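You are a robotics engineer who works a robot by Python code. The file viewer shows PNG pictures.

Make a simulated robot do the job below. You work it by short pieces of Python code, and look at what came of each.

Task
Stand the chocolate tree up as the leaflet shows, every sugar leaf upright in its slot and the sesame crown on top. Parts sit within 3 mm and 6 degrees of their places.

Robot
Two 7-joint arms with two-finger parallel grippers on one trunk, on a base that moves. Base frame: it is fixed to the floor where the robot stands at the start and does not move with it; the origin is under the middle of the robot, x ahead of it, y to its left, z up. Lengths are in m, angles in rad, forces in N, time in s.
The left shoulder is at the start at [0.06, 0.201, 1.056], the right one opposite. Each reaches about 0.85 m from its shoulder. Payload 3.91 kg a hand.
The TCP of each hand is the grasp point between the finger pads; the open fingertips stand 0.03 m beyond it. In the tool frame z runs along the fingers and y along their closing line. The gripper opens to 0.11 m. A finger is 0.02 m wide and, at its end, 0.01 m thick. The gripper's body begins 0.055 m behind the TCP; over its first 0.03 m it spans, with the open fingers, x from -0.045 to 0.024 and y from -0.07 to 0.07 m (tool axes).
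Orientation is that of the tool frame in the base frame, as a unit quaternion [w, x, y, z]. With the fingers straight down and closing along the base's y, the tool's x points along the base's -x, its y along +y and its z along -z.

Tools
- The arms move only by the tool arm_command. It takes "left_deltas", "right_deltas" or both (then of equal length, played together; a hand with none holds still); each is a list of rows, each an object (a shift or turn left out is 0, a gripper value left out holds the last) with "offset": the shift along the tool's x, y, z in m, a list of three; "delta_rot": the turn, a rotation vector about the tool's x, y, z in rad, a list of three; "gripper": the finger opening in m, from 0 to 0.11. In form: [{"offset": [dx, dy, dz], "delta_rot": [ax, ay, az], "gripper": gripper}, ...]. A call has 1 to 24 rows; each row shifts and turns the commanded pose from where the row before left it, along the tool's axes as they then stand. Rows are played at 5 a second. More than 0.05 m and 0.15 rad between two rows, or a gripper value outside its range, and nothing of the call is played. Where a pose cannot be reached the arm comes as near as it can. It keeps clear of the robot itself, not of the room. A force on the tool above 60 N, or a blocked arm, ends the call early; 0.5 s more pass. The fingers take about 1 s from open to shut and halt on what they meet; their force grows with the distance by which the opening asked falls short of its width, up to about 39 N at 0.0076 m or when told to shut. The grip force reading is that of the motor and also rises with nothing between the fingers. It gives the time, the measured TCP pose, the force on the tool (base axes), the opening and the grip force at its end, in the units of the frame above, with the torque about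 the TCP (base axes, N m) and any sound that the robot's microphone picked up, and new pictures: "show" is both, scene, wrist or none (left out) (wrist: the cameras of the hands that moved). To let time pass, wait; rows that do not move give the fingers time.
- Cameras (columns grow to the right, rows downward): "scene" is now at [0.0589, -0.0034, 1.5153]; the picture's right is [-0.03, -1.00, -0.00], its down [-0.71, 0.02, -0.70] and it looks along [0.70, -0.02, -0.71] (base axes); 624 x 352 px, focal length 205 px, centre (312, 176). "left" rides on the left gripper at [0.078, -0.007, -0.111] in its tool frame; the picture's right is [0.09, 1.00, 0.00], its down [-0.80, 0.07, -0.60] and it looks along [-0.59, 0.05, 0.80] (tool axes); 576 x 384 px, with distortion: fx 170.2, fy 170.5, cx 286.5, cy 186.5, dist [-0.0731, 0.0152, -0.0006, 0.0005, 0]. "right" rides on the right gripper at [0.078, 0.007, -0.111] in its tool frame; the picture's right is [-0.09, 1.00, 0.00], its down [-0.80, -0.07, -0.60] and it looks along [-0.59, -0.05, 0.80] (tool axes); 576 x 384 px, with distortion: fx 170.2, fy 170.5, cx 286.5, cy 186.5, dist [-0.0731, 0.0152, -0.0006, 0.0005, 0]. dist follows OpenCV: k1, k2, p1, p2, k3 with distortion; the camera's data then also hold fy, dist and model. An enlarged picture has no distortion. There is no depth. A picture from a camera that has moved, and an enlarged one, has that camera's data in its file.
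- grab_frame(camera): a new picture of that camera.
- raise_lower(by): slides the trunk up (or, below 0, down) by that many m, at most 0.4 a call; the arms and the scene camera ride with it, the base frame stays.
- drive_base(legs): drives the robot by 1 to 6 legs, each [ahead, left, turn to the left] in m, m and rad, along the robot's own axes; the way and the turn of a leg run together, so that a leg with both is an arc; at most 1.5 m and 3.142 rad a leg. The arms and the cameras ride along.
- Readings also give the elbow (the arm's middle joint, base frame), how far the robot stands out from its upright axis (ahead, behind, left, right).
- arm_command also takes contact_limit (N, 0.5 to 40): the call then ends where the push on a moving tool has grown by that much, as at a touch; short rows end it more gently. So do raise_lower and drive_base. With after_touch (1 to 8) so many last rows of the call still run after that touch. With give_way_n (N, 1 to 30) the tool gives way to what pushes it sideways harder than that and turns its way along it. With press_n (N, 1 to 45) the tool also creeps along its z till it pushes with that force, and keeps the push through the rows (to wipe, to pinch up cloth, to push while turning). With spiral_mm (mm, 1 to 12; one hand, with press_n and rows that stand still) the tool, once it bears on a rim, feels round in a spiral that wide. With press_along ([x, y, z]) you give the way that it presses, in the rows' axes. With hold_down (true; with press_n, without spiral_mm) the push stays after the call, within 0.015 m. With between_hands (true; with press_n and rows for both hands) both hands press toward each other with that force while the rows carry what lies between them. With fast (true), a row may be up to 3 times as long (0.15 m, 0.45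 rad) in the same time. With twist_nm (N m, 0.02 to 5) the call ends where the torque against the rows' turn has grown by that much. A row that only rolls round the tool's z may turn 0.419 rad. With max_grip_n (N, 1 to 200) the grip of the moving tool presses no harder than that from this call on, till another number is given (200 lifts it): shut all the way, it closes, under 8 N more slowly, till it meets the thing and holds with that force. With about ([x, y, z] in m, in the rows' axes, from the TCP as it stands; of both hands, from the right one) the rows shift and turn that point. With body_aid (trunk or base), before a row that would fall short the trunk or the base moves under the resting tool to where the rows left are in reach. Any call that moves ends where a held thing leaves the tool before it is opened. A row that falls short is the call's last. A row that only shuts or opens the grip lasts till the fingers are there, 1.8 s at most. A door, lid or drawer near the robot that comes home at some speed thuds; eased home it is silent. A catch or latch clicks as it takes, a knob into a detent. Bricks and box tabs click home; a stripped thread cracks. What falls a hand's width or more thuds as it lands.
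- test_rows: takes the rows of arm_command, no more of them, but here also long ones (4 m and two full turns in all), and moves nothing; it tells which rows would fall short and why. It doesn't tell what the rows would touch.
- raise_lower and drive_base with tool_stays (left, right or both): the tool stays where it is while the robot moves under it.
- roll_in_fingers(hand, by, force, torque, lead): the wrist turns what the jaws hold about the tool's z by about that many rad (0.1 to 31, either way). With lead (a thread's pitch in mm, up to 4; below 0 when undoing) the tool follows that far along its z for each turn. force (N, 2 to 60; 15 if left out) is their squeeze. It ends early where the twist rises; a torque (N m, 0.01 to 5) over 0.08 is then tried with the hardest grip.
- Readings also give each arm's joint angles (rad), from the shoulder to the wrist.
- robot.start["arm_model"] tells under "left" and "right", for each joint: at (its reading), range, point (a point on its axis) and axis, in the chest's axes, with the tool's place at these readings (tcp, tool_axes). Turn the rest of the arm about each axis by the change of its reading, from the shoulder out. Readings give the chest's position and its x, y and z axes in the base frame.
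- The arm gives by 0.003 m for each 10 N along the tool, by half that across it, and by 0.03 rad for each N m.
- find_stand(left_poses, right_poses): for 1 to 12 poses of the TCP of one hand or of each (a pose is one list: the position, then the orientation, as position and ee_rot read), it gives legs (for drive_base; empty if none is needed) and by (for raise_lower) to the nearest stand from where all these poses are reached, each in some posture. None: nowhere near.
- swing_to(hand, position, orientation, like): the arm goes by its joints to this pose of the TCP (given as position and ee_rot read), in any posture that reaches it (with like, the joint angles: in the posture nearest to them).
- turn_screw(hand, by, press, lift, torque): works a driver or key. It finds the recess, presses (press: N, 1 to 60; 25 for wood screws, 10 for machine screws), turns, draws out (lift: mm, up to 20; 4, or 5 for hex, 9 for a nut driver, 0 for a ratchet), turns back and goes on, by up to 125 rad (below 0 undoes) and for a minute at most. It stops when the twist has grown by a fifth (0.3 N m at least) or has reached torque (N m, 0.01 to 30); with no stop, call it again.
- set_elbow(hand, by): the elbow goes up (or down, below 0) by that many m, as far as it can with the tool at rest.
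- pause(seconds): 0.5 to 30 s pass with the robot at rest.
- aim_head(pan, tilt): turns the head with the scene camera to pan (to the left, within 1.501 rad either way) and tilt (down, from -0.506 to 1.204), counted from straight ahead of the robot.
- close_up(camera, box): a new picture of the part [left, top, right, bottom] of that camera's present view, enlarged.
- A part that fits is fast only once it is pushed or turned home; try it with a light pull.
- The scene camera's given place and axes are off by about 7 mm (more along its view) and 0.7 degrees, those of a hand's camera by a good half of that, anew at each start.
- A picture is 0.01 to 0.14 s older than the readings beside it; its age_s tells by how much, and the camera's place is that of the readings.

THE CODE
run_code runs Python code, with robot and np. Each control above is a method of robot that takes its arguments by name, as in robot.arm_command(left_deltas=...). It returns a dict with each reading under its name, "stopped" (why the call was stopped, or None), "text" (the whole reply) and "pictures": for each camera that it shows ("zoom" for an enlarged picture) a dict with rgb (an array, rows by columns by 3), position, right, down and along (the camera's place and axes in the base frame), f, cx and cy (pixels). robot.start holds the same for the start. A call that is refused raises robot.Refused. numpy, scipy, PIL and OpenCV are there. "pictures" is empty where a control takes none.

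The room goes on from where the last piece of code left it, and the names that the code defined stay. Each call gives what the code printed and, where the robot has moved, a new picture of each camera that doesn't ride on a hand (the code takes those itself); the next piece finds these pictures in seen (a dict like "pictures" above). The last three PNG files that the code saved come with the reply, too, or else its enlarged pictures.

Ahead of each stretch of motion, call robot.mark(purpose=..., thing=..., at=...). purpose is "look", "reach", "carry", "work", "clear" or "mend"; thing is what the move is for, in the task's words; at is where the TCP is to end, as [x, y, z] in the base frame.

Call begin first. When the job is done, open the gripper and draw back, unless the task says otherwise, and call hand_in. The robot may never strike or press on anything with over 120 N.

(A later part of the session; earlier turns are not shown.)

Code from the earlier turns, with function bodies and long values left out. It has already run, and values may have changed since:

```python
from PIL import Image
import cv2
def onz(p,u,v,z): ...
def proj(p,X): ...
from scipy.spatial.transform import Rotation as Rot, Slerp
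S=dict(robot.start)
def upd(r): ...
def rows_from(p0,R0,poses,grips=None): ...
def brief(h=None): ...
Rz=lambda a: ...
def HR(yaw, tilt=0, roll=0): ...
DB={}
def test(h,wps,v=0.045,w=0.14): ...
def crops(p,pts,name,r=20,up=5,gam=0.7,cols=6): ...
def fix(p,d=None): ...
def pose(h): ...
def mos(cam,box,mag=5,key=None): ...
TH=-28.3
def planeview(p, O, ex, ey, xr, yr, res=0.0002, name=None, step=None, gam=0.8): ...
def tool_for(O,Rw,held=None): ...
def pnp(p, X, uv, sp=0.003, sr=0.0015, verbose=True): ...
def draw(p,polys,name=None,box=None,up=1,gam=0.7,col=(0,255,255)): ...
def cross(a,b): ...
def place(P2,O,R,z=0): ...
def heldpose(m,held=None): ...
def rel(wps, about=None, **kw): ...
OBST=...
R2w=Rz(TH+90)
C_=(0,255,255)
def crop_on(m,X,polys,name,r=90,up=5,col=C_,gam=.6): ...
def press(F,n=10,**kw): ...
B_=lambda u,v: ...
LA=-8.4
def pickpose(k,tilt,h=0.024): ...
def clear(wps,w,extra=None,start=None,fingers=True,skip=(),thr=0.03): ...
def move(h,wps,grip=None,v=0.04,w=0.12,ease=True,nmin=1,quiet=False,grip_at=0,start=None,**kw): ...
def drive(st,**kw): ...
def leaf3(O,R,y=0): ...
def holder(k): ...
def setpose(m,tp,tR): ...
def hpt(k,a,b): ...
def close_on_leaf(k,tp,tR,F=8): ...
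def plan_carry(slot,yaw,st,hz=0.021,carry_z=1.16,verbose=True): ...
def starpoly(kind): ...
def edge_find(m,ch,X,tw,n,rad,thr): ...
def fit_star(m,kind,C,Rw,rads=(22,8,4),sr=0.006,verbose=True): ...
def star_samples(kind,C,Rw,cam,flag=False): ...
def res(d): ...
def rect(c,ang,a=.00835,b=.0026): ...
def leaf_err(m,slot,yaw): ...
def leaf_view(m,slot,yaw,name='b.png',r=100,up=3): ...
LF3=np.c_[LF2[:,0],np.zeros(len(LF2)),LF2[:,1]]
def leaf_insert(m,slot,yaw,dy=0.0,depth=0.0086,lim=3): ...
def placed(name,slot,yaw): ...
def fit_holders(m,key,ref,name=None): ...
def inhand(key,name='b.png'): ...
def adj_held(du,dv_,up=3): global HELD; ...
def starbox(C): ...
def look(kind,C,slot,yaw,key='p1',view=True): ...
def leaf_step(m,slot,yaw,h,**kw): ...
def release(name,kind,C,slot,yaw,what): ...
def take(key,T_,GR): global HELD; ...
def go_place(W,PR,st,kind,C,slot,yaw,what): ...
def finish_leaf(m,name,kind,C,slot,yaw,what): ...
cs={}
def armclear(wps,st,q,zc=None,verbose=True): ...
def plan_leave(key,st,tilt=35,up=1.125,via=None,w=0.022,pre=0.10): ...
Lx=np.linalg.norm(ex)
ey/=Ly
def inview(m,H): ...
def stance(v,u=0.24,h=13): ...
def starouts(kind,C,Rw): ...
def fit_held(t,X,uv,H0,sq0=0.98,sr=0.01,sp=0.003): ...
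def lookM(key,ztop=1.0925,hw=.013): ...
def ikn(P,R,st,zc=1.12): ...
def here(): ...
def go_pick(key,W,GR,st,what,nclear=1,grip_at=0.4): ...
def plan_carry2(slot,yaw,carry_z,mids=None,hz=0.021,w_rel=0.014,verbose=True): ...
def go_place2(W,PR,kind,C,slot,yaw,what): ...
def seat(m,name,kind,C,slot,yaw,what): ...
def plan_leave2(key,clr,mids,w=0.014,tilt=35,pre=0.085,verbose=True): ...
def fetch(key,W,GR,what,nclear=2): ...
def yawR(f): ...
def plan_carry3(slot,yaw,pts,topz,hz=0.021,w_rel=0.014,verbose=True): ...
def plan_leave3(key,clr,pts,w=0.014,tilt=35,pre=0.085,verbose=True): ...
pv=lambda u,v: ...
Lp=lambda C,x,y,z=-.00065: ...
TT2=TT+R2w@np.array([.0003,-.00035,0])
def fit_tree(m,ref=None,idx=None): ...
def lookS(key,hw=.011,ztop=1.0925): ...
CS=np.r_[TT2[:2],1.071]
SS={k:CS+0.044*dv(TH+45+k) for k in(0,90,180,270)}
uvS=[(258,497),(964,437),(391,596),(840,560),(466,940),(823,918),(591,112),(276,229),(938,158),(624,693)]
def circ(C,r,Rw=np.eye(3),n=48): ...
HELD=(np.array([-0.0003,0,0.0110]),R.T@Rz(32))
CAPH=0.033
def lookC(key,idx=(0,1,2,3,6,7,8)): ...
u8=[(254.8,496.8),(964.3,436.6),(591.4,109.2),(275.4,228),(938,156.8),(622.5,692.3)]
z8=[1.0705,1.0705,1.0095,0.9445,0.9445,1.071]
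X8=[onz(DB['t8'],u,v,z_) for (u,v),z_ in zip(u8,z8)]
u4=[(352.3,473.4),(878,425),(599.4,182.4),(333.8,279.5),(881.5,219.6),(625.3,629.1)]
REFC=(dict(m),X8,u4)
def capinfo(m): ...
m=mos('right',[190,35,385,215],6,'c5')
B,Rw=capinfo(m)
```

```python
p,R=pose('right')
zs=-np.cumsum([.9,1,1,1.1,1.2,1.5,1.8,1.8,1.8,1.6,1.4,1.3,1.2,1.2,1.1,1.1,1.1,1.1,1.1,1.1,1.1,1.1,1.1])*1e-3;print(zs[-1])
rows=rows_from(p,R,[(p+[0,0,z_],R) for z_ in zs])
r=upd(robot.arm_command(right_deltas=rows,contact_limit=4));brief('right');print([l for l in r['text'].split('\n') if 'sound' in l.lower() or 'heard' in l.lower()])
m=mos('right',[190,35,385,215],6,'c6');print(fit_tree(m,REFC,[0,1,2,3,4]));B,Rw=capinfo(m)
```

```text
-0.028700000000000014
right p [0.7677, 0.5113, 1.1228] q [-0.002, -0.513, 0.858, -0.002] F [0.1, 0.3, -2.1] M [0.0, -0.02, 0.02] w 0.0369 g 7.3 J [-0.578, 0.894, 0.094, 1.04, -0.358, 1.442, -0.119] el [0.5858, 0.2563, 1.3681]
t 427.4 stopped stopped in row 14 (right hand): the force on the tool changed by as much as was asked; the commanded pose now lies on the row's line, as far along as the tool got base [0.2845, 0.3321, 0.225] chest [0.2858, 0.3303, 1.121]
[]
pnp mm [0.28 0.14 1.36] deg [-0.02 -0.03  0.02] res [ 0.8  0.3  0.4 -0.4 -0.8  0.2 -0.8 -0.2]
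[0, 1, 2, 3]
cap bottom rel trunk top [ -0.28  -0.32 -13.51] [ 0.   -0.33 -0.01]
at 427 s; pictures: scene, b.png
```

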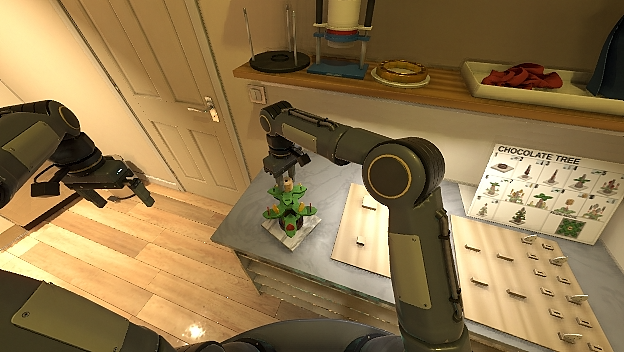

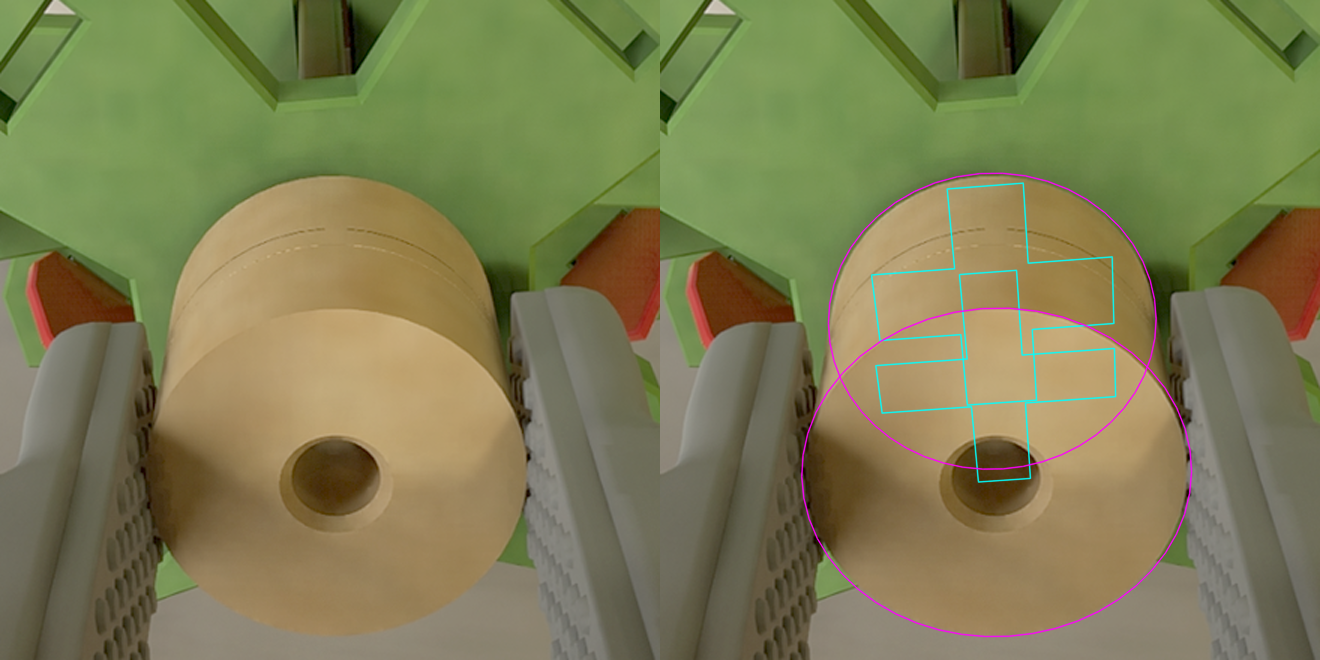

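```python
robot.mark(purpose='work',thing='cap',at=[float(x) for x in pose('right')[0]-[0,0,.001]])
r=press(5,n=7)
m=mos('right',[190,35,385,215],6,'c7');print(fit_tree(m,REFC,[0,1,2,3,4]));B,Rw=capinfo(m)
```

```text
right p [0.7673, 0.5114, 1.1225] q [0.0, -0.513, 0.858, -0.002] F [0.8, 0.2, 4.8] M [0.02, -0.02, 0.01] w 0.0369 g 7.8 J [-0.578, 0.894, 0.094, 1.042, -0.358, 1.436, -0.117] el [0.5858, 0.2563, 1.3681]
t 429.0 stopped None base [0.2845, 0.3321, 0.225] chest [0.2856, 0.3302, 1.121]
moved mm [ 0.4  0.  -0.8]
[]
pnp mm [-0.17  0.21  1.59] deg [ 0.02 -0.01  0.04] res [-0.3  0.4  0.4 -1.1 -0.5  0.4  0.5  0.2]
[0, 1, 2, 3]
cap bottom rel trunk top [ -0.22  -0.11 -14.04] [-0.09 -0.35 -0.07]
at 429 s; pictures: scene, b.png
```

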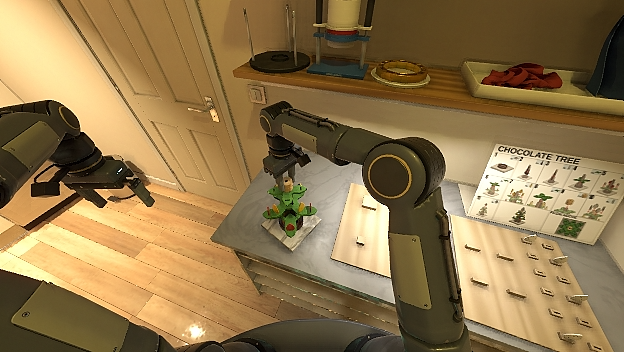

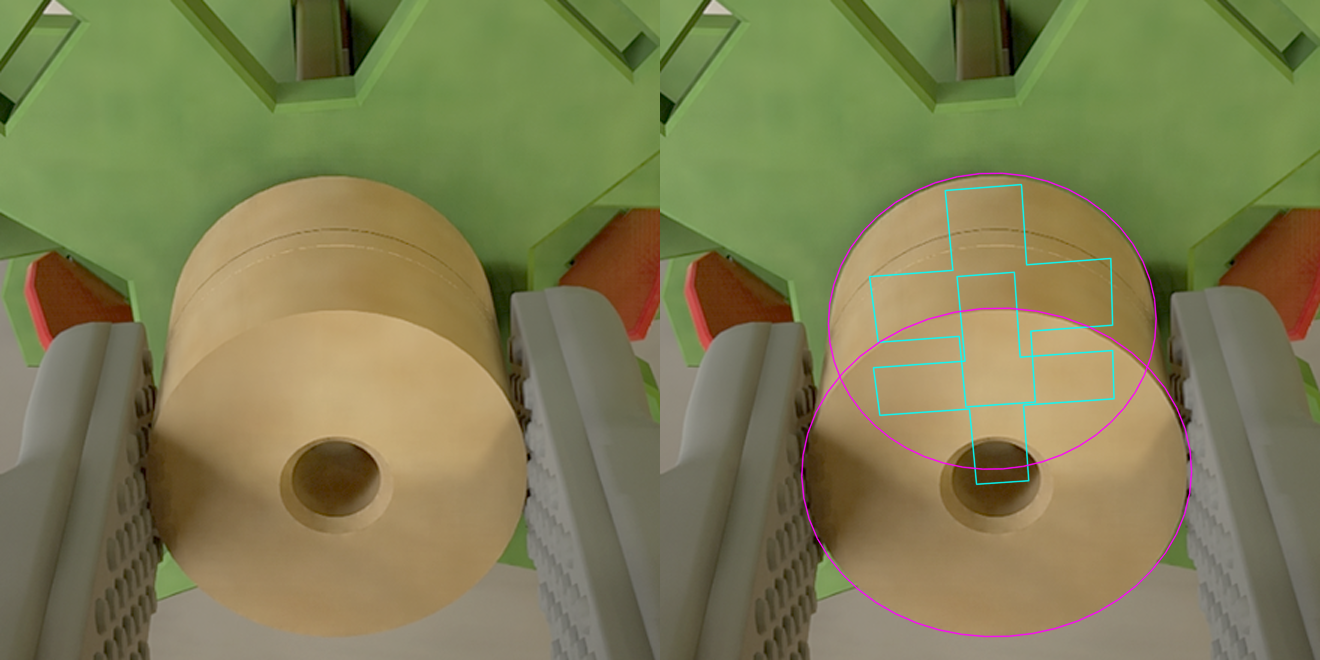

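```python
robot.mark(purpose='clear',thing='cap',at=[float(x) for x in pose('right')[0]+[0,0,.04]])
r=upd(robot.arm_command(right_deltas=[{'gripper':0.052}]));print(S['right_grip_width'],S['right_ft_force'])
m=mos('right',[190,35,385,225],6,'c8');print(fit_tree(m,REFC,[0,1,2,3,4]))
CT=np.r_[TT2[:2],1.112];planeview(m,CT,R2w[:,0],R2w[:,1],(-.04,.04),(-.04,.04),res=0.0001,name='a.png',step=0.005)
OBST['capT']=np.vstack([circ(CT-[0,0,z_],.019,n=90) for z_ in np.linspace(0,.032,17)]+[circ(CT,r_) for r_ in(.005,.01,.015)])
def yawpath(R0,y1,long=False):
    # blend from R0 to HR(y1,35): yaw runs the given way round, the rest by the shortest turn
    y0=np.degrees(np.arctan2(R0[1,1],R0[0,1]))-90;y0=(y0+130)%360-130
    A=Rz(-y0)@R0;return y0,lambda f,R1:Rz(y0+(y1-y0)*f)@Slerp([0,1],Rot.from_matrix([A,Rz(-y1)@R1]))(f).as_matrix()
def plan_leave3(key,clr,pts,w=0.014,tilt=35,pre=0.085,verbose=True):
    G,Rg=pickpose(key,tilt);p,R=pose('right');y0,fn=yawpath(R,LA-90)
    W=[(p+np.array(a),R) for a in clr]+[(np.array(a),fn(f,Rg)) for a,f in pts]+[(G+[0.002,0.008,pre],Rg)]
    print('yaw',round(y0),'leave',end=' ');clear(W,w);print('down',end=' ');clear([(G+[0,0,.038],Rg),(G,Rg)],0.022,start=W[-1]);test('right',W+[(G,Rg)])
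    armclear([(p,R)]+W+[(G,Rg)],here(),np.array(S['right_joint angles']),verbose=verbose)
    return W,(G,Rg)
key='L6';W,GR=plan_leave3(key,[(0,0,.033),(0.003,-0.05,.036)],[((0.80,0.27,1.10),.15),((0.84,0.0,1.03),.6)],w=0.052,pre=0.075)
```

```text
0.0519 [-0.6, 0.3, 0.2]
pnp mm [ 0.32 -0.08  1.32] deg [0.01 0.01 0.02] res [-0.2  0.4  0.1 -0.2 -0.5 -0.1  0.8  0. ]
[0, 1, 2, 3]
yaw 62 leave 77 {'capT': (0.0068, 1, [-0.001, -0.026, 0.024]), 'table': (0.0982, 76), 'shelf': (0.048, 66)}
down 8 {'table': (0.0232, 7), 'lfL6': (0.011, 5, [0.01, -0.011, 0.027])}
every row is in reach
   [-0.59  0.89  0.1   0.95 -0.35  1.54 -0.14] e 0.000 m 0.47 [(0.55, 1.37), (0.6, 1.37), (0.7, 1.36), (0.7, 1.29)]
   [-0.53  0.76  0.09  1.12 -0.36  1.48 -0.18] e 0.000 m 0.52 [(0.55, 1.39), (0.6, 1.38), (0.71, 1.36), (0.71, 1.29)]
   [-0.24  0.44 -0.06  1.6  -0.33  1.1  -0.12] e 0.000 m 0.91 [(0.52, 1.42), (0.59, 1.38), (0.75, 1.3), (0.75, 1.23)]
   [-0.02  0.4  -0.53  1.74 -0.43  0.59  0.66] e 0.000 m 0.92 [(0.52, 1.42), (0.6, 1.35), (0.77, 1.22), (0.79, 1.16)]
   [ 0.63  1.03 -0.73  0.58 -0.15  1.05  1.16] e 0.001 m 0.54 [(0.66, 1.23), (0.74, 1.21), (0.9, 1.16), (0.9, 1.11)]
   [ 0.69  1.16 -0.72  0.54 -0.14  0.96  1.21] e 0.000 m 0.51 [(0.67, 1.18), (0.74, 1.15), (0.9, 1.09), (0.9, 1.03)]
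arm axis to shelf (np.float64(0.116), array([ 0.829, -0.131,  1.191]), array([ 0.859, -0.257,  1.003]))
at 431 s; pictures: scene, a.png
```

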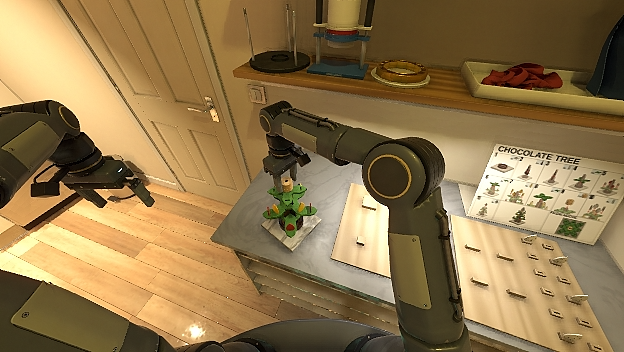

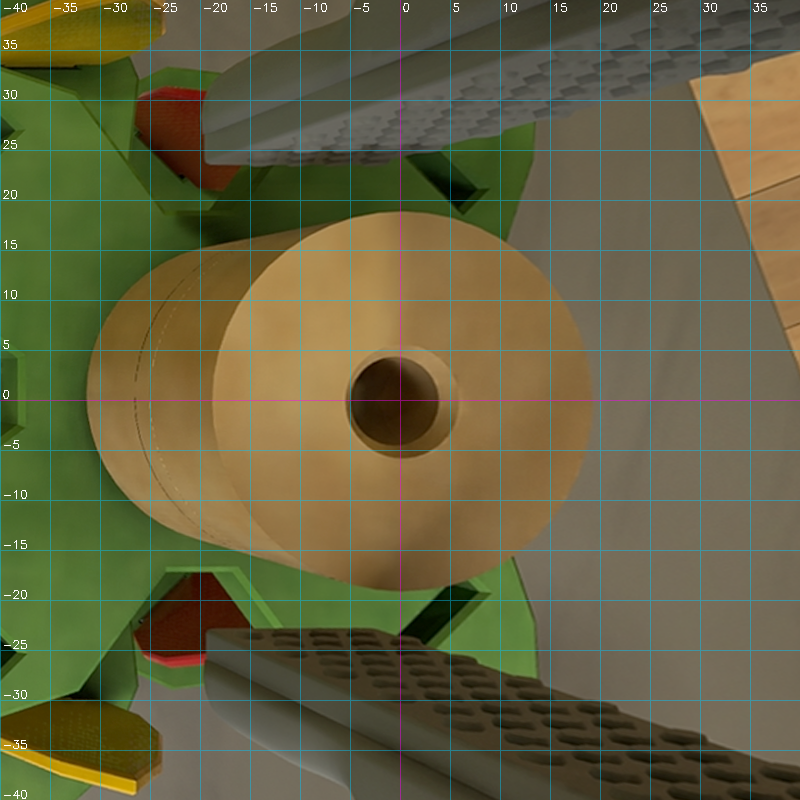

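```python
for dh in(0,0.003,0.005):
    H_=(np.array([0.0135,0,0.042])+HR(0,35).T@[0,0,-dh],HR(0,35).T)
    for k,y in[(0,TH+135),(90,TH+45)]:
        P,R=tool_for(SS[k]+[0,0,.002],Rz(y),H_);print(dh,k,end=' ');clear([(P,R)],0.010,start=(P+[0,0,.03],R))
```

```text
0 0 4 {'capT': (0.0033, 3, [-0.007, 0.022, 0.008]), 'table': (0.2188, 3), 'shelf': (0.04, 3), 'starS': (0.0161, 3, [0.01, 0.008, 0.027])}
0 90 4 {'capT': (0.0033, 3, [-0.007, -0.022, 0.008]), 'table': (0.2188, 3), 'starS': (0.0161, 3, [0.01, 0.01, 0.027])}
0.003 0 4 {'capT': (0.0041, 3, [-0.004, 0.022, 0.008]), 'table': (0.2218, 3), 'shelf': (0.04, 3), 'starS': (0.0214, 3, [0.01, -0.013, 0.024])}
0.003 90 4 {'capT': (0.004, 3, [-0.004, -0.022, 0.008]), 'table': (0.2218, 3), 'starS': (0.0201, 3, [0.004, 0.01, 0.03])}
0.005 0 4 {'capT': (0.0048, 3, [0.0, 0.022, 0.008]), 'table': (0.2238, 3), 'shelf': (0.04, 3), 'starS': (0.0289, 2, [0.01, -0.005, 0.03])}
0.005 90 4 {'capT': (0.0048, 3, [0.0, -0.022, 0.008]), 'table': (0.2238, 3), 'starS': (0.0212, 3, [0.01, 0.008, 0.027])}
at 431 s; pictures: none, as the robot has not moved
```

```python
fetch(key,W,GR,'speckled sugar leaf')
```

```text
F [0.0, 0.2, -0.3] w 0.0218 g 0.0 J [0.65, 1.08, -0.73, 0.59, -0.14, 0.99, 1.18] stop  | p [ 0.8632 -0.3505  0.9575] err [ 0.  -0.4 -0. ] [-0.2   0.12  0.09]
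holders n 5 rms 0.22 d [ 0.29 -0.45 -1.99] [0.01 0.01 0.02]
tool vs plan [ 0.84  0.48 35.96] [-0.09 -0.21  0.1 ]
F [0.2, -0.3, -0.3] w 0.0218 g 0.1 J [0.67, 1.12, -0.73, 0.61, -0.13, 0.92, 1.21] stop  | p [ 0.8606 -0.3524  0.9227] err [-2.6 -2.3  3.1] [-0.26 -0.23  0.09]
holders n 7 rms 0.34 d [ 1.17  1.19 -2.35] [0.   0.04 0.03]
tool vs plan [ 1.3  -1.21  0.8 ] [ 0.22 -0.23  0.12]
grip w 0.0014 g 38.9 F [-0.1, -0.9, 1.1]
holders n 6 rms 0.39 d [ 1.01 -0.46 -2.28] [-0.03 -0.02  0.03]
moved while closing [ 0.04 -0.29  0.08]
F [0.2, 0.3, -0.3] w 0.0022 g 10.8 J [0.66, 1.09, -0.73, 0.59, -0.13, 0.98, 1.18] stop  | p [ 0.8621 -0.3511  0.9476] err [-0.1 -0.1 -0.1] [0.1  0.12 0.1 ]
at 444 s; pictures: scene, a.png, b.png
```

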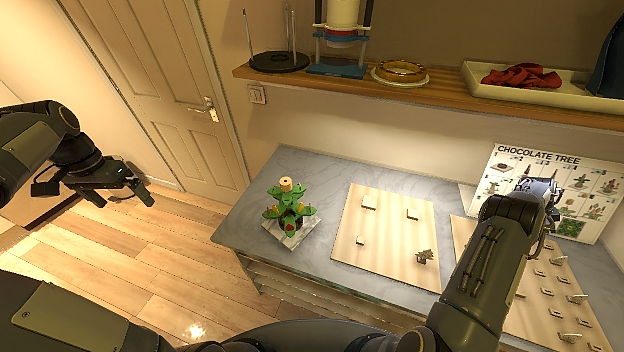

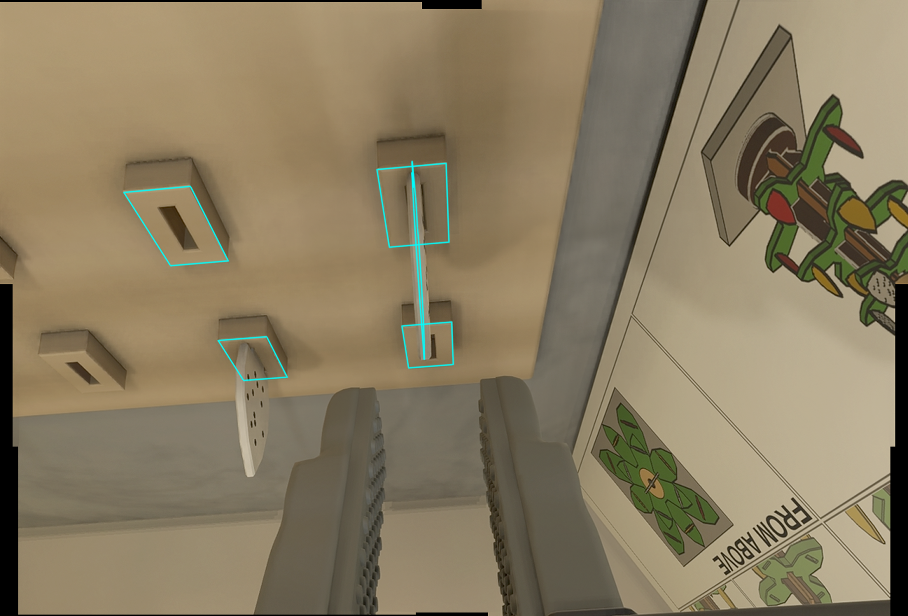

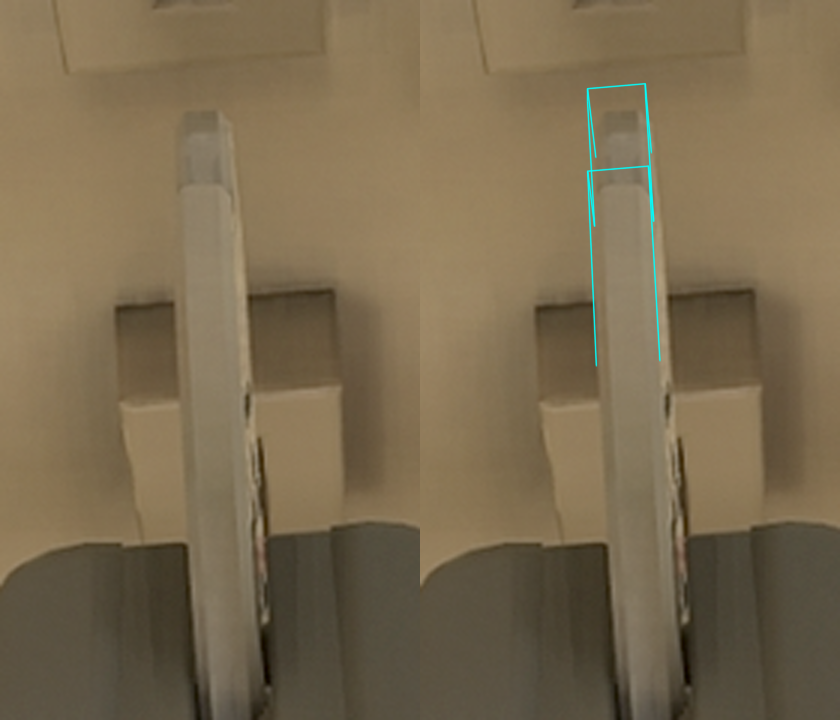

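```python
adj_held(5,19)
ml2=mos('right',[330,40,576,300],5,'leaflet_close2')
planeview(ml2,cs['BL'],ex_:=(cs['BR']-cs['BL'])/Lx,ey,(0.11,0.22),(0.0,0.10),res=0.0001,name='a.png')
ms=mos('scene',[465,138,624,250],6,'s17');planeview(ms,cs['BL'],ex_,ey,(0.0,0.42),(0.0,0.30),res=0.0003,name='b.png')
planeview(DB['s15'],cs['BL'],ex_,ey,(0.0,0.42),(0.0,0.30),res=0.0003,name='c.png')
```

```text
at 444 s; pictures: a.png, b.png, c.png
```

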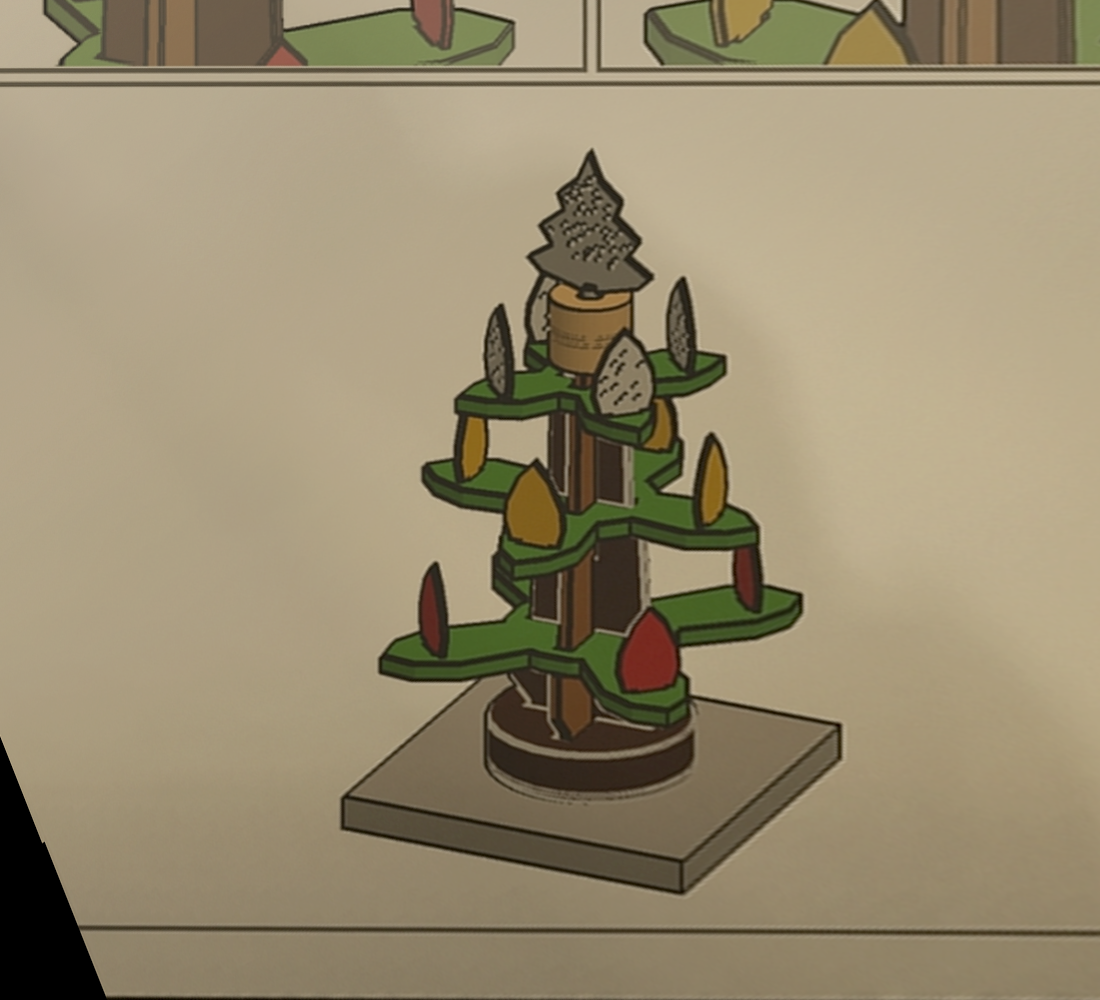

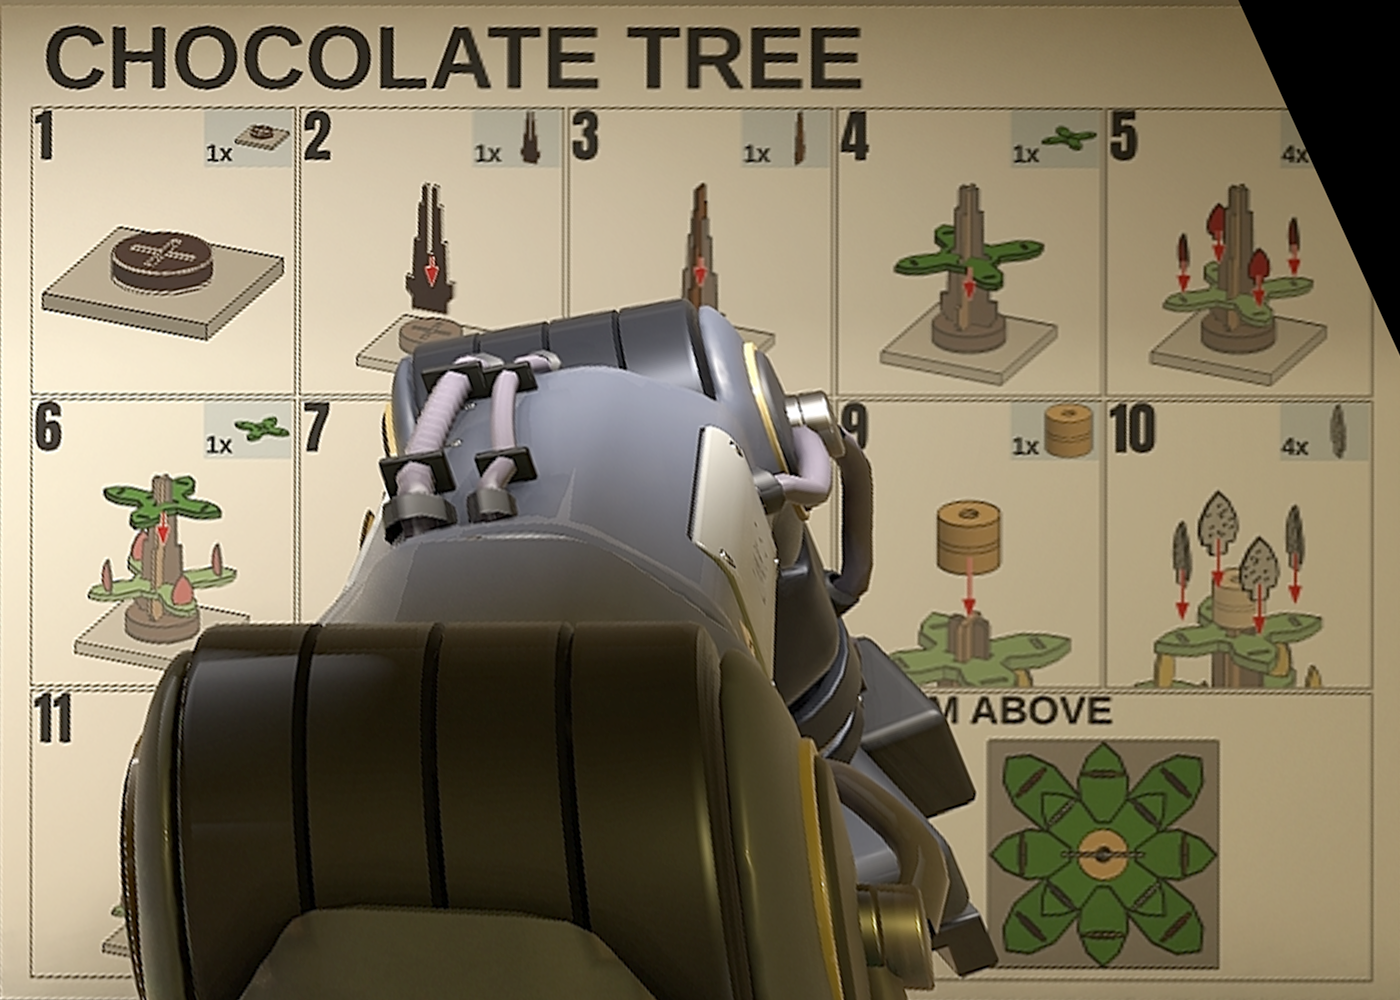

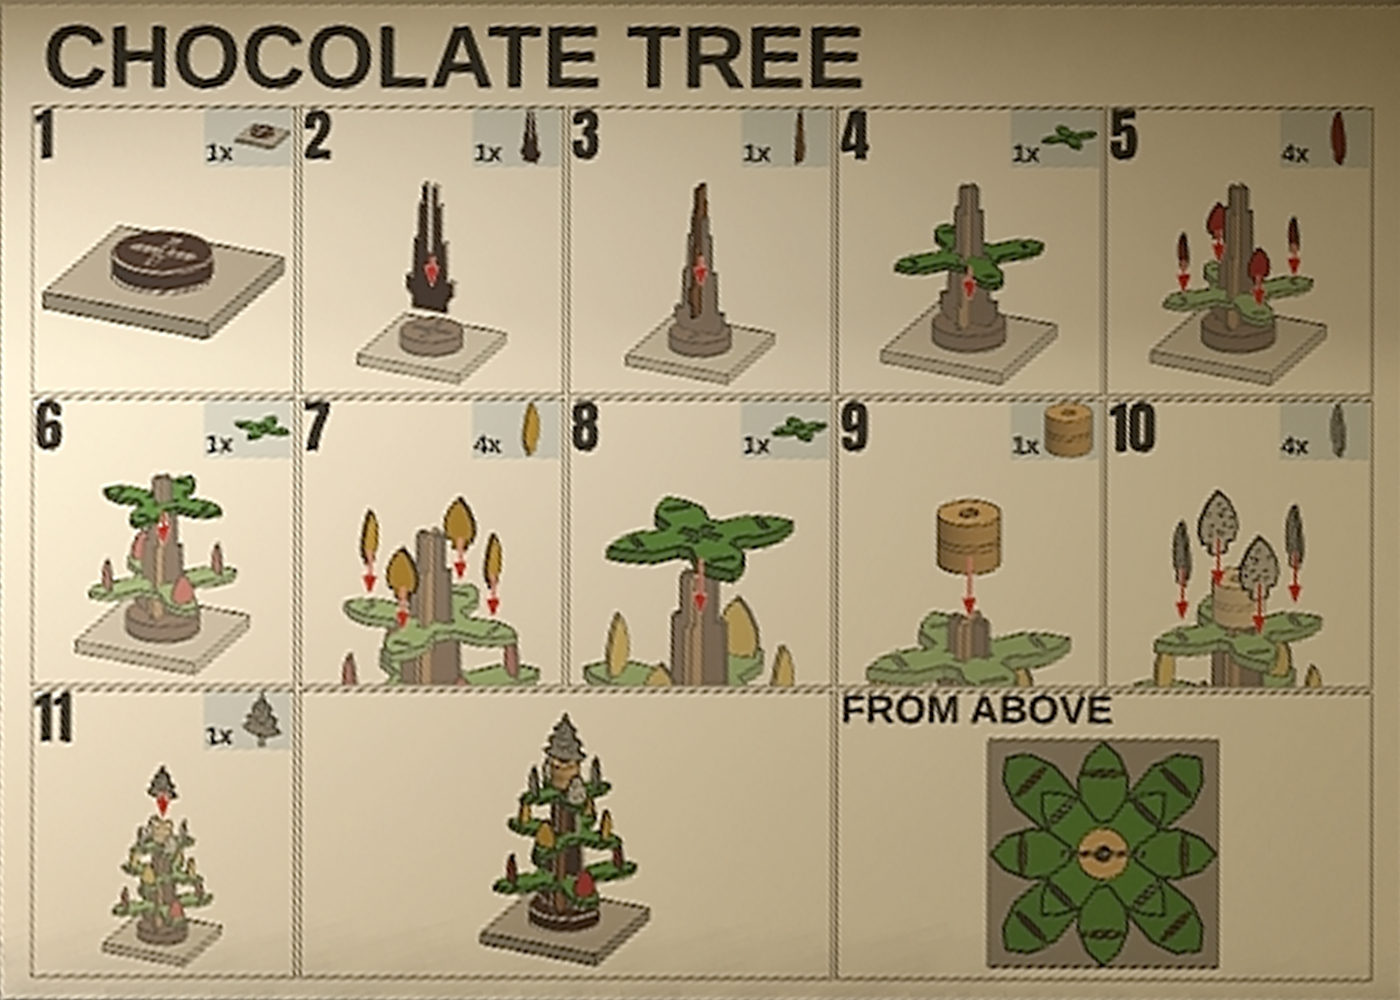

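```python
def plan_carry3(slot,yaw,pts,topz,hz=0.021,w_rel=0.010,verbose=True):
    P,R=tool_for(slot+[0,0,hz],Rz(yaw));p,R0=pose('right');ex=LF3@HELD[1].T+HELD[0];top=np.r_[P[:2],topz]
    y0,fn=yawpath(R0,yaw);W=[(np.array(a),fn(f,R)) for a,f in pts]+[(top,R)]
    print('carry',end=' ');o=clear(W,0.003,ex);print('down',end=' ');clear([(P-[0,0,hz],R)],w_rel,start=(top,R))
    test('right',W+[(P-[0,0,hz],R)]);q=armclear([(p,R0)]+W+[(P-[0,0,hz],R)],here(),np.array(S['right_joint angles']),verbose=verbose)
    ok=q[1]>0.3 and all(v[0]>0.012 for k,v in o.items())
    return W,(P,R),ok
slot=SS[0];yaw=TH+135
W,PR,ok=plan_carry3(slot,yaw,[((0.855,-0.30,1.0),.04),((0.85,0.0,1.05),.36),((0.83,0.25,1.12),.75),((0.83,0.44,1.165),1)],1.165);print(ok,PR[0])
```

```text
carry 79 {'table': (0.0285, 0), 'shelf': (0.016, 72), 'capT': (0.0244, 77, [0.014, 0.0, 0.053])}
down 6 {'capT': (0.0033, 5, [-0.007, 0.022, 0.008]), 'table': (0.2167, 5), 'shelf': (0.04, 5), 'starS': (0.0135, 5, [0.007, 0.01, 0.03])}
every row is in reach
   [ 0.46  0.87 -0.76  0.96 -0.21  0.82  1.11] e 0.000 m 0.92 [(0.65, 1.29), (0.72, 1.25), (0.87, 1.17), (0.88, 1.11)]
   [-0.19  0.35 -0.71  1.88 -0.68  0.28  0.75] e 0.000 m 0.77 [(0.5, 1.43), (0.57, 1.36), (0.73, 1.22), (0.77, 1.16)]
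   [ 0.25  0.28  0.24  1.77  0.05  0.66 -0.89] e 0.000 m 0.88 [(0.49, 1.42), (0.57, 1.38), (0.74, 1.29), (0.76, 1.23)]
   [-0.02  0.75  0.45  1.12 -0.04  1.27 -1.26] e 0.000 m 0.74 [(0.61, 1.36), (0.68, 1.35), (0.82, 1.33), (0.8, 1.28)]
   [-0.18  0.85  0.44  1.03 -0.07  1.23 -1.15] e 0.000 m 0.77 [(0.61, 1.35), (0.67, 1.34), (0.79, 1.33), (0.78, 1.28)]
   [-0.13  0.88  0.43  1.13 -0.08  1.11 -1.19] e 0.000 m 0.90 [(0.62, 1.33), (0.68, 1.32), (0.79, 1.28), (0.78, 1.22)]
arm axis to shelf (np.float64(0.072), array([0.864, 0.327, 1.332]), array([0.83 , 0.44 , 1.165]))
True [0.81377876 0.51359297 1.13398795]
at 444 s; pictures: scene
```

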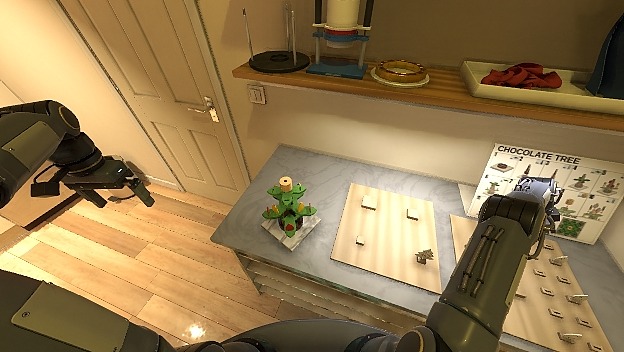

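```python
W,PR,ok=plan_carry3(slot,yaw,[((0.855,-0.30,1.0),.04),((0.85,0.0,1.05),.36),((0.81,0.25,1.12),.70),((0.803,0.43,1.163),.93)],1.163);print(ok)
def go_hover(W,PR,what):
    P,R=PR;robot.mark(purpose='carry',thing=what,at=[float(x) for x in P-[0,0,.019]])
    return move('right',W+[(P,R)],v=0.04,w=0.13)
if ok:
    r=go_hover(W,PR,'speckled sugar leaf')
    m=mos('right',starbox(CS),6,'p1');U=fit_star(m,'S',CS,R2w);leaf_err(m,slot,yaw);leaf_view(m,slot,yaw)
    im=draw(m,starouts('S',CS,R2w)+[circ(CT,.019)],None,up=1,gam=.7,col=(255,0,255))
    for u in U: cv2.circle(im,(int(u[0]),int(u[1])),2,(0,255,255),-1)
    Image.fromarray(im).save('a.png')
```

```text
carry 77 {'table': (0.0285, 0), 'shelf': (0.04, 76), 'capT': (0.0196, 74, [0.014, 0.0, 0.053])}
down 6 {'capT': (0.0033, 5, [-0.007, 0.022, 0.008]), 'table': (0.2167, 5), 'shelf': (0.04, 5), 'starS': (0.0135, 5, [0.007, 0.01, 0.03])}
every row is in reach
   [ 0.46  0.87 -0.76  0.96 -0.21  0.82  1.11] e 0.000 m 0.92 [(0.65, 1.29), (0.72, 1.25), (0.87, 1.17), (0.88, 1.11)]
   [-0.19  0.35 -0.71  1.88 -0.68  0.28  0.75] e 0.000 m 0.77 [(0.5, 1.43), (0.57, 1.36), (0.73, 1.22), (0.77, 1.16)]
   [ 0.06  0.19  0.08  1.9  -0.02  0.54 -0.64] e 0.000 m 0.76 [(0.47, 1.43), (0.54, 1.39), (0.7, 1.29), (0.73, 1.23)]
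   [-0.06  0.57  0.35  1.4   0.03  1.02 -1.08] e 0.000 m 0.99 [(0.57, 1.39), (0.63, 1.37), (0.76, 1.33), (0.76, 1.27)]
   [-0.2   0.84  0.38  1.03 -0.03  1.23 -1.17] e 0.000 m 0.78 [(0.61, 1.35), (0.67, 1.34), (0.79, 1.33), (0.78, 1.27)]
   [-0.16  0.87  0.38  1.13 -0.03  1.1  -1.22] e 0.000 m 0.90 [(0.62, 1.34), (0.67, 1.32), (0.79, 1.28), (0.78, 1.22)]
arm axis to shelf (np.float64(0.097), array([0.848, 0.4  , 1.33 ]), array([0.814, 0.514, 1.163]))
True
F [-0.2, -0.1, 0.0] w 0.0022 g 10.4 J [-0.18, 0.86, 0.39, 1.09, -0.04, 1.14, -1.19] stop  | p [0.8169 0.5164 1.1335] err [ 3.1  2.9 -0.5] [ 0.2  -0.38 -0.1 ]
star fit n 116 med|e| 0.1 mean -0.01 d mm [ 0.3  -0.9   1.39] [ 0.03  0.03 -0.21]
tab rel slot mm [ 1.01 -4.72 11.06] deg [-0.4  -0.12 -0.31]
at 452 s; pictures: scene, b.png, a.png
```

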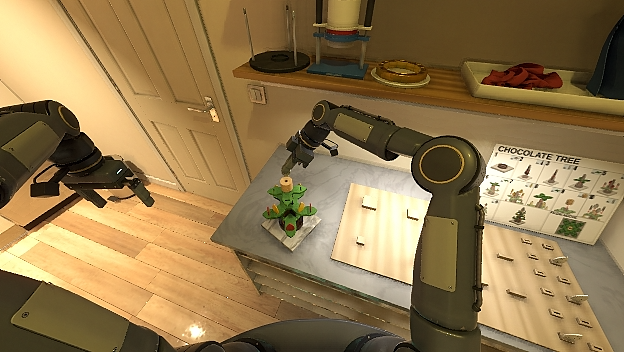

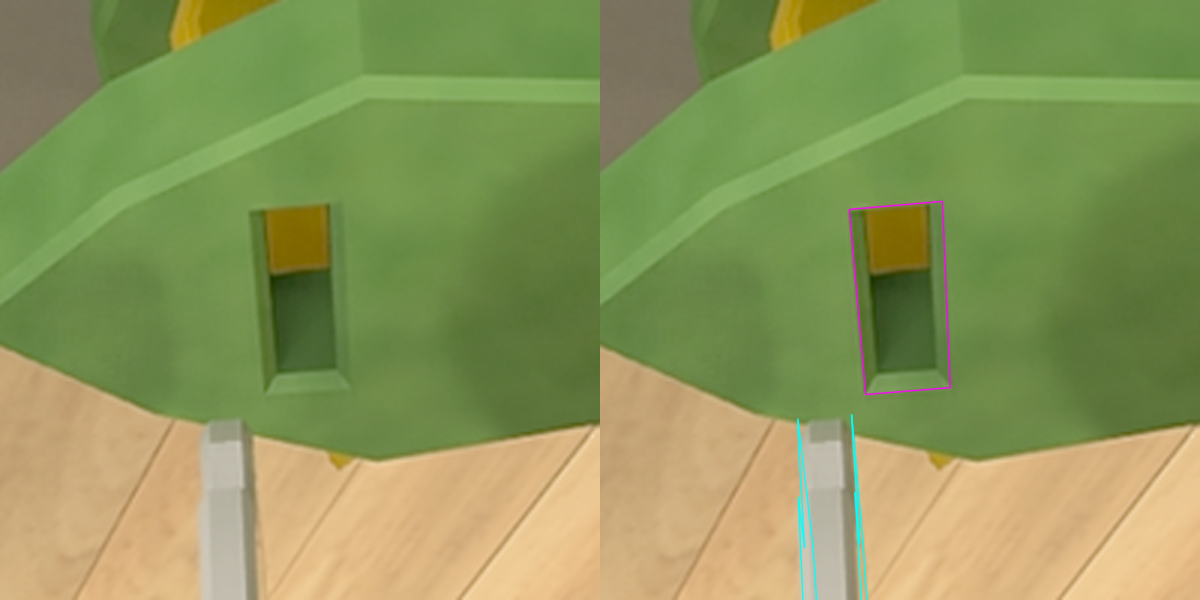

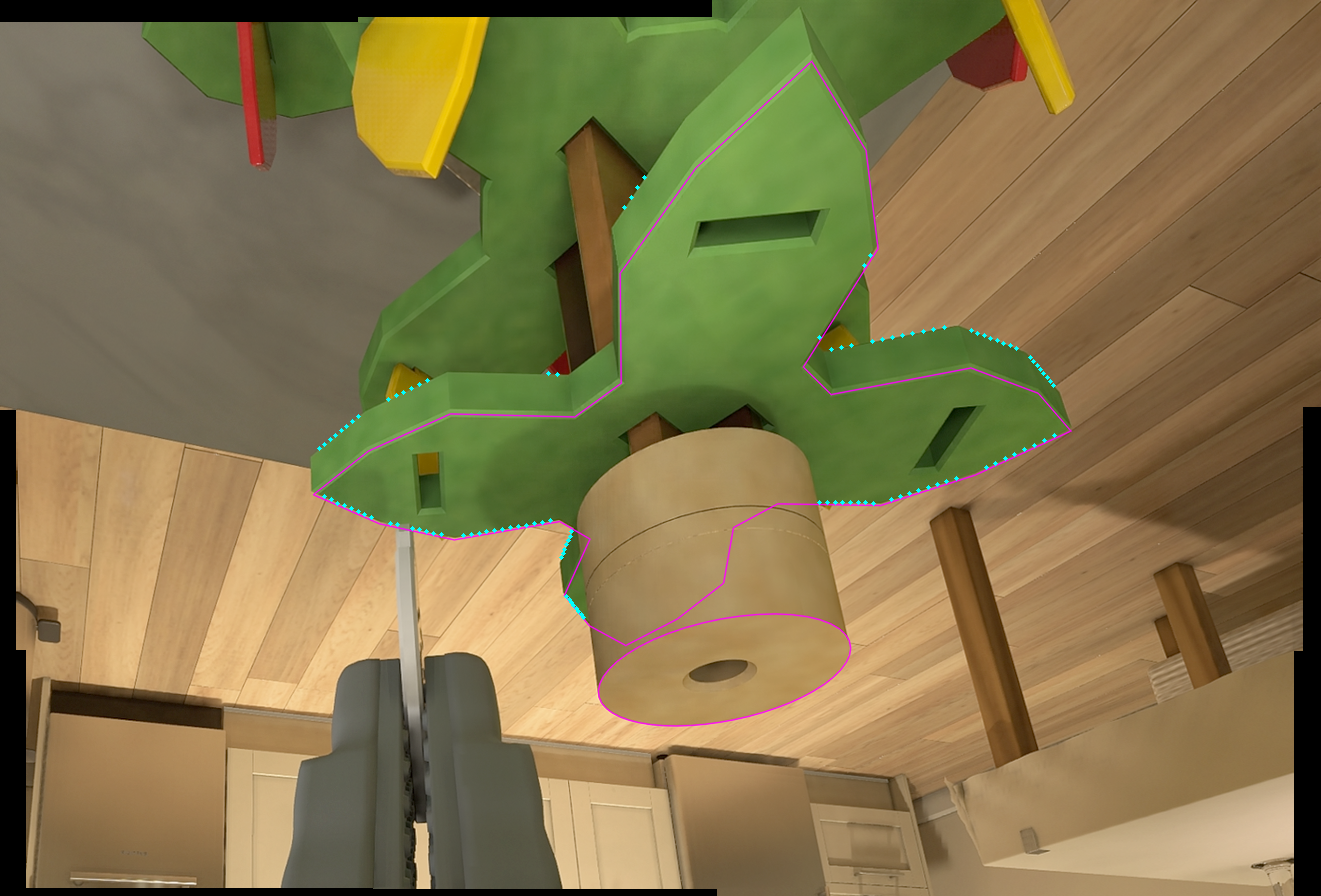

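```python
def release(name,kind,C,slot,yaw,what):
    robot.mark(purpose='clear',thing=what,at=[float(x) for x in pose('right')[0]+[0,0,.05]])
    r=upd(robot.arm_command(right_deltas=[{'gripper':0.014 if kind!='S' else 0.0098}]))
    m=mos('right',starbox(C),6,'rel');fit_star(m,kind,C,R2w);placed(name,slot,yaw)
    c=proj(m,slot+[0,0,.018]).astype(int);O=slot+[0,0,.002]
    draw(m,[leaf3(O,Rz(yaw),.0015),leaf3(O,Rz(yaw),-.0015),circ(CT,.019)],'c.png',box=[max(0,c[0]-260),c[1]-190,c[0]+260,c[1]+230],up=1.8,gam=.7)
r=leaf_step(m,slot,yaw,0.0025);m=look('S',CS,slot,yaw)
ok=seat(m,'spkA','S',CS,slot,yaw,'speckled sugar leaf');print(ok)
```

```text
F [0.0, 0.5, -0.4] w 0.0022 g 10.6 J [-0.16, 0.84, 0.39, 1.14, -0.04, 1.11, -1.2] stop  | p [0.8116 0.511  1.1245] err [-1.1 -3.1 -0.5] [-0.03  0.09 -0.15]
star fit n 114 med|e| 0.13 mean -0.04 d mm [ 1.78 -0.2   2.64] [ 0.04 -0.03 -0.02]
tab rel slot mm [-2.45  0.75  3.25] deg [-0.37 -0.1  -0.27]
tab rel slot mm [-2.45  0.75  3.25] deg [-0.37 -0.1  -0.27]
F [0.0, -0.4, 0.4] w 0.0022 g 10.3 J [-0.17, 0.85, 0.39, 1.14, -0.04, 1.11, -1.19] stop  | p [0.8121 0.5141 1.1243] err [0.5 0.6 1.8] [ 0.04 -0.08  0.03]
star fit n 114 med|e| 0.11 mean -0.04 d mm [ 0.69 -0.54  1.36] [-0.01  0.07 -0.05]
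tab rel slot mm [0.37 0.56 1.67] deg [-0.34 -0.1  -0.27]
tab rel slot mm [0.37 0.56 1.67] deg [-0.34 -0.1  -0.27]
F [0.2, 0.1, -0.2] w 0.0022 g 9.9 J [-0.16, 0.86, 0.39, 1.15, -0.04, 1.09, -1.2] stop  | p [0.8135 0.5146 1.113 ] err [ 0.8  0.6 -1. ] [-0.01  0.02  0.11]
star fit n 129 med|e| 0.15 mean -0.02 d mm [-1.48 -0.67  2.29] [ 0.05 -0.67 -0.09]
tab rel slot mm [ 0.61 -0.12 -9.02] deg [-1.05  0.06 -0.2 ]
star fit n 128 med|e| 0.13 mean -0.03 d mm [-0.69 -0.58  2.  ] [-0.09 -0.02 -0.13]
True
at 457 s; pictures: scene, b.png, c.png
```

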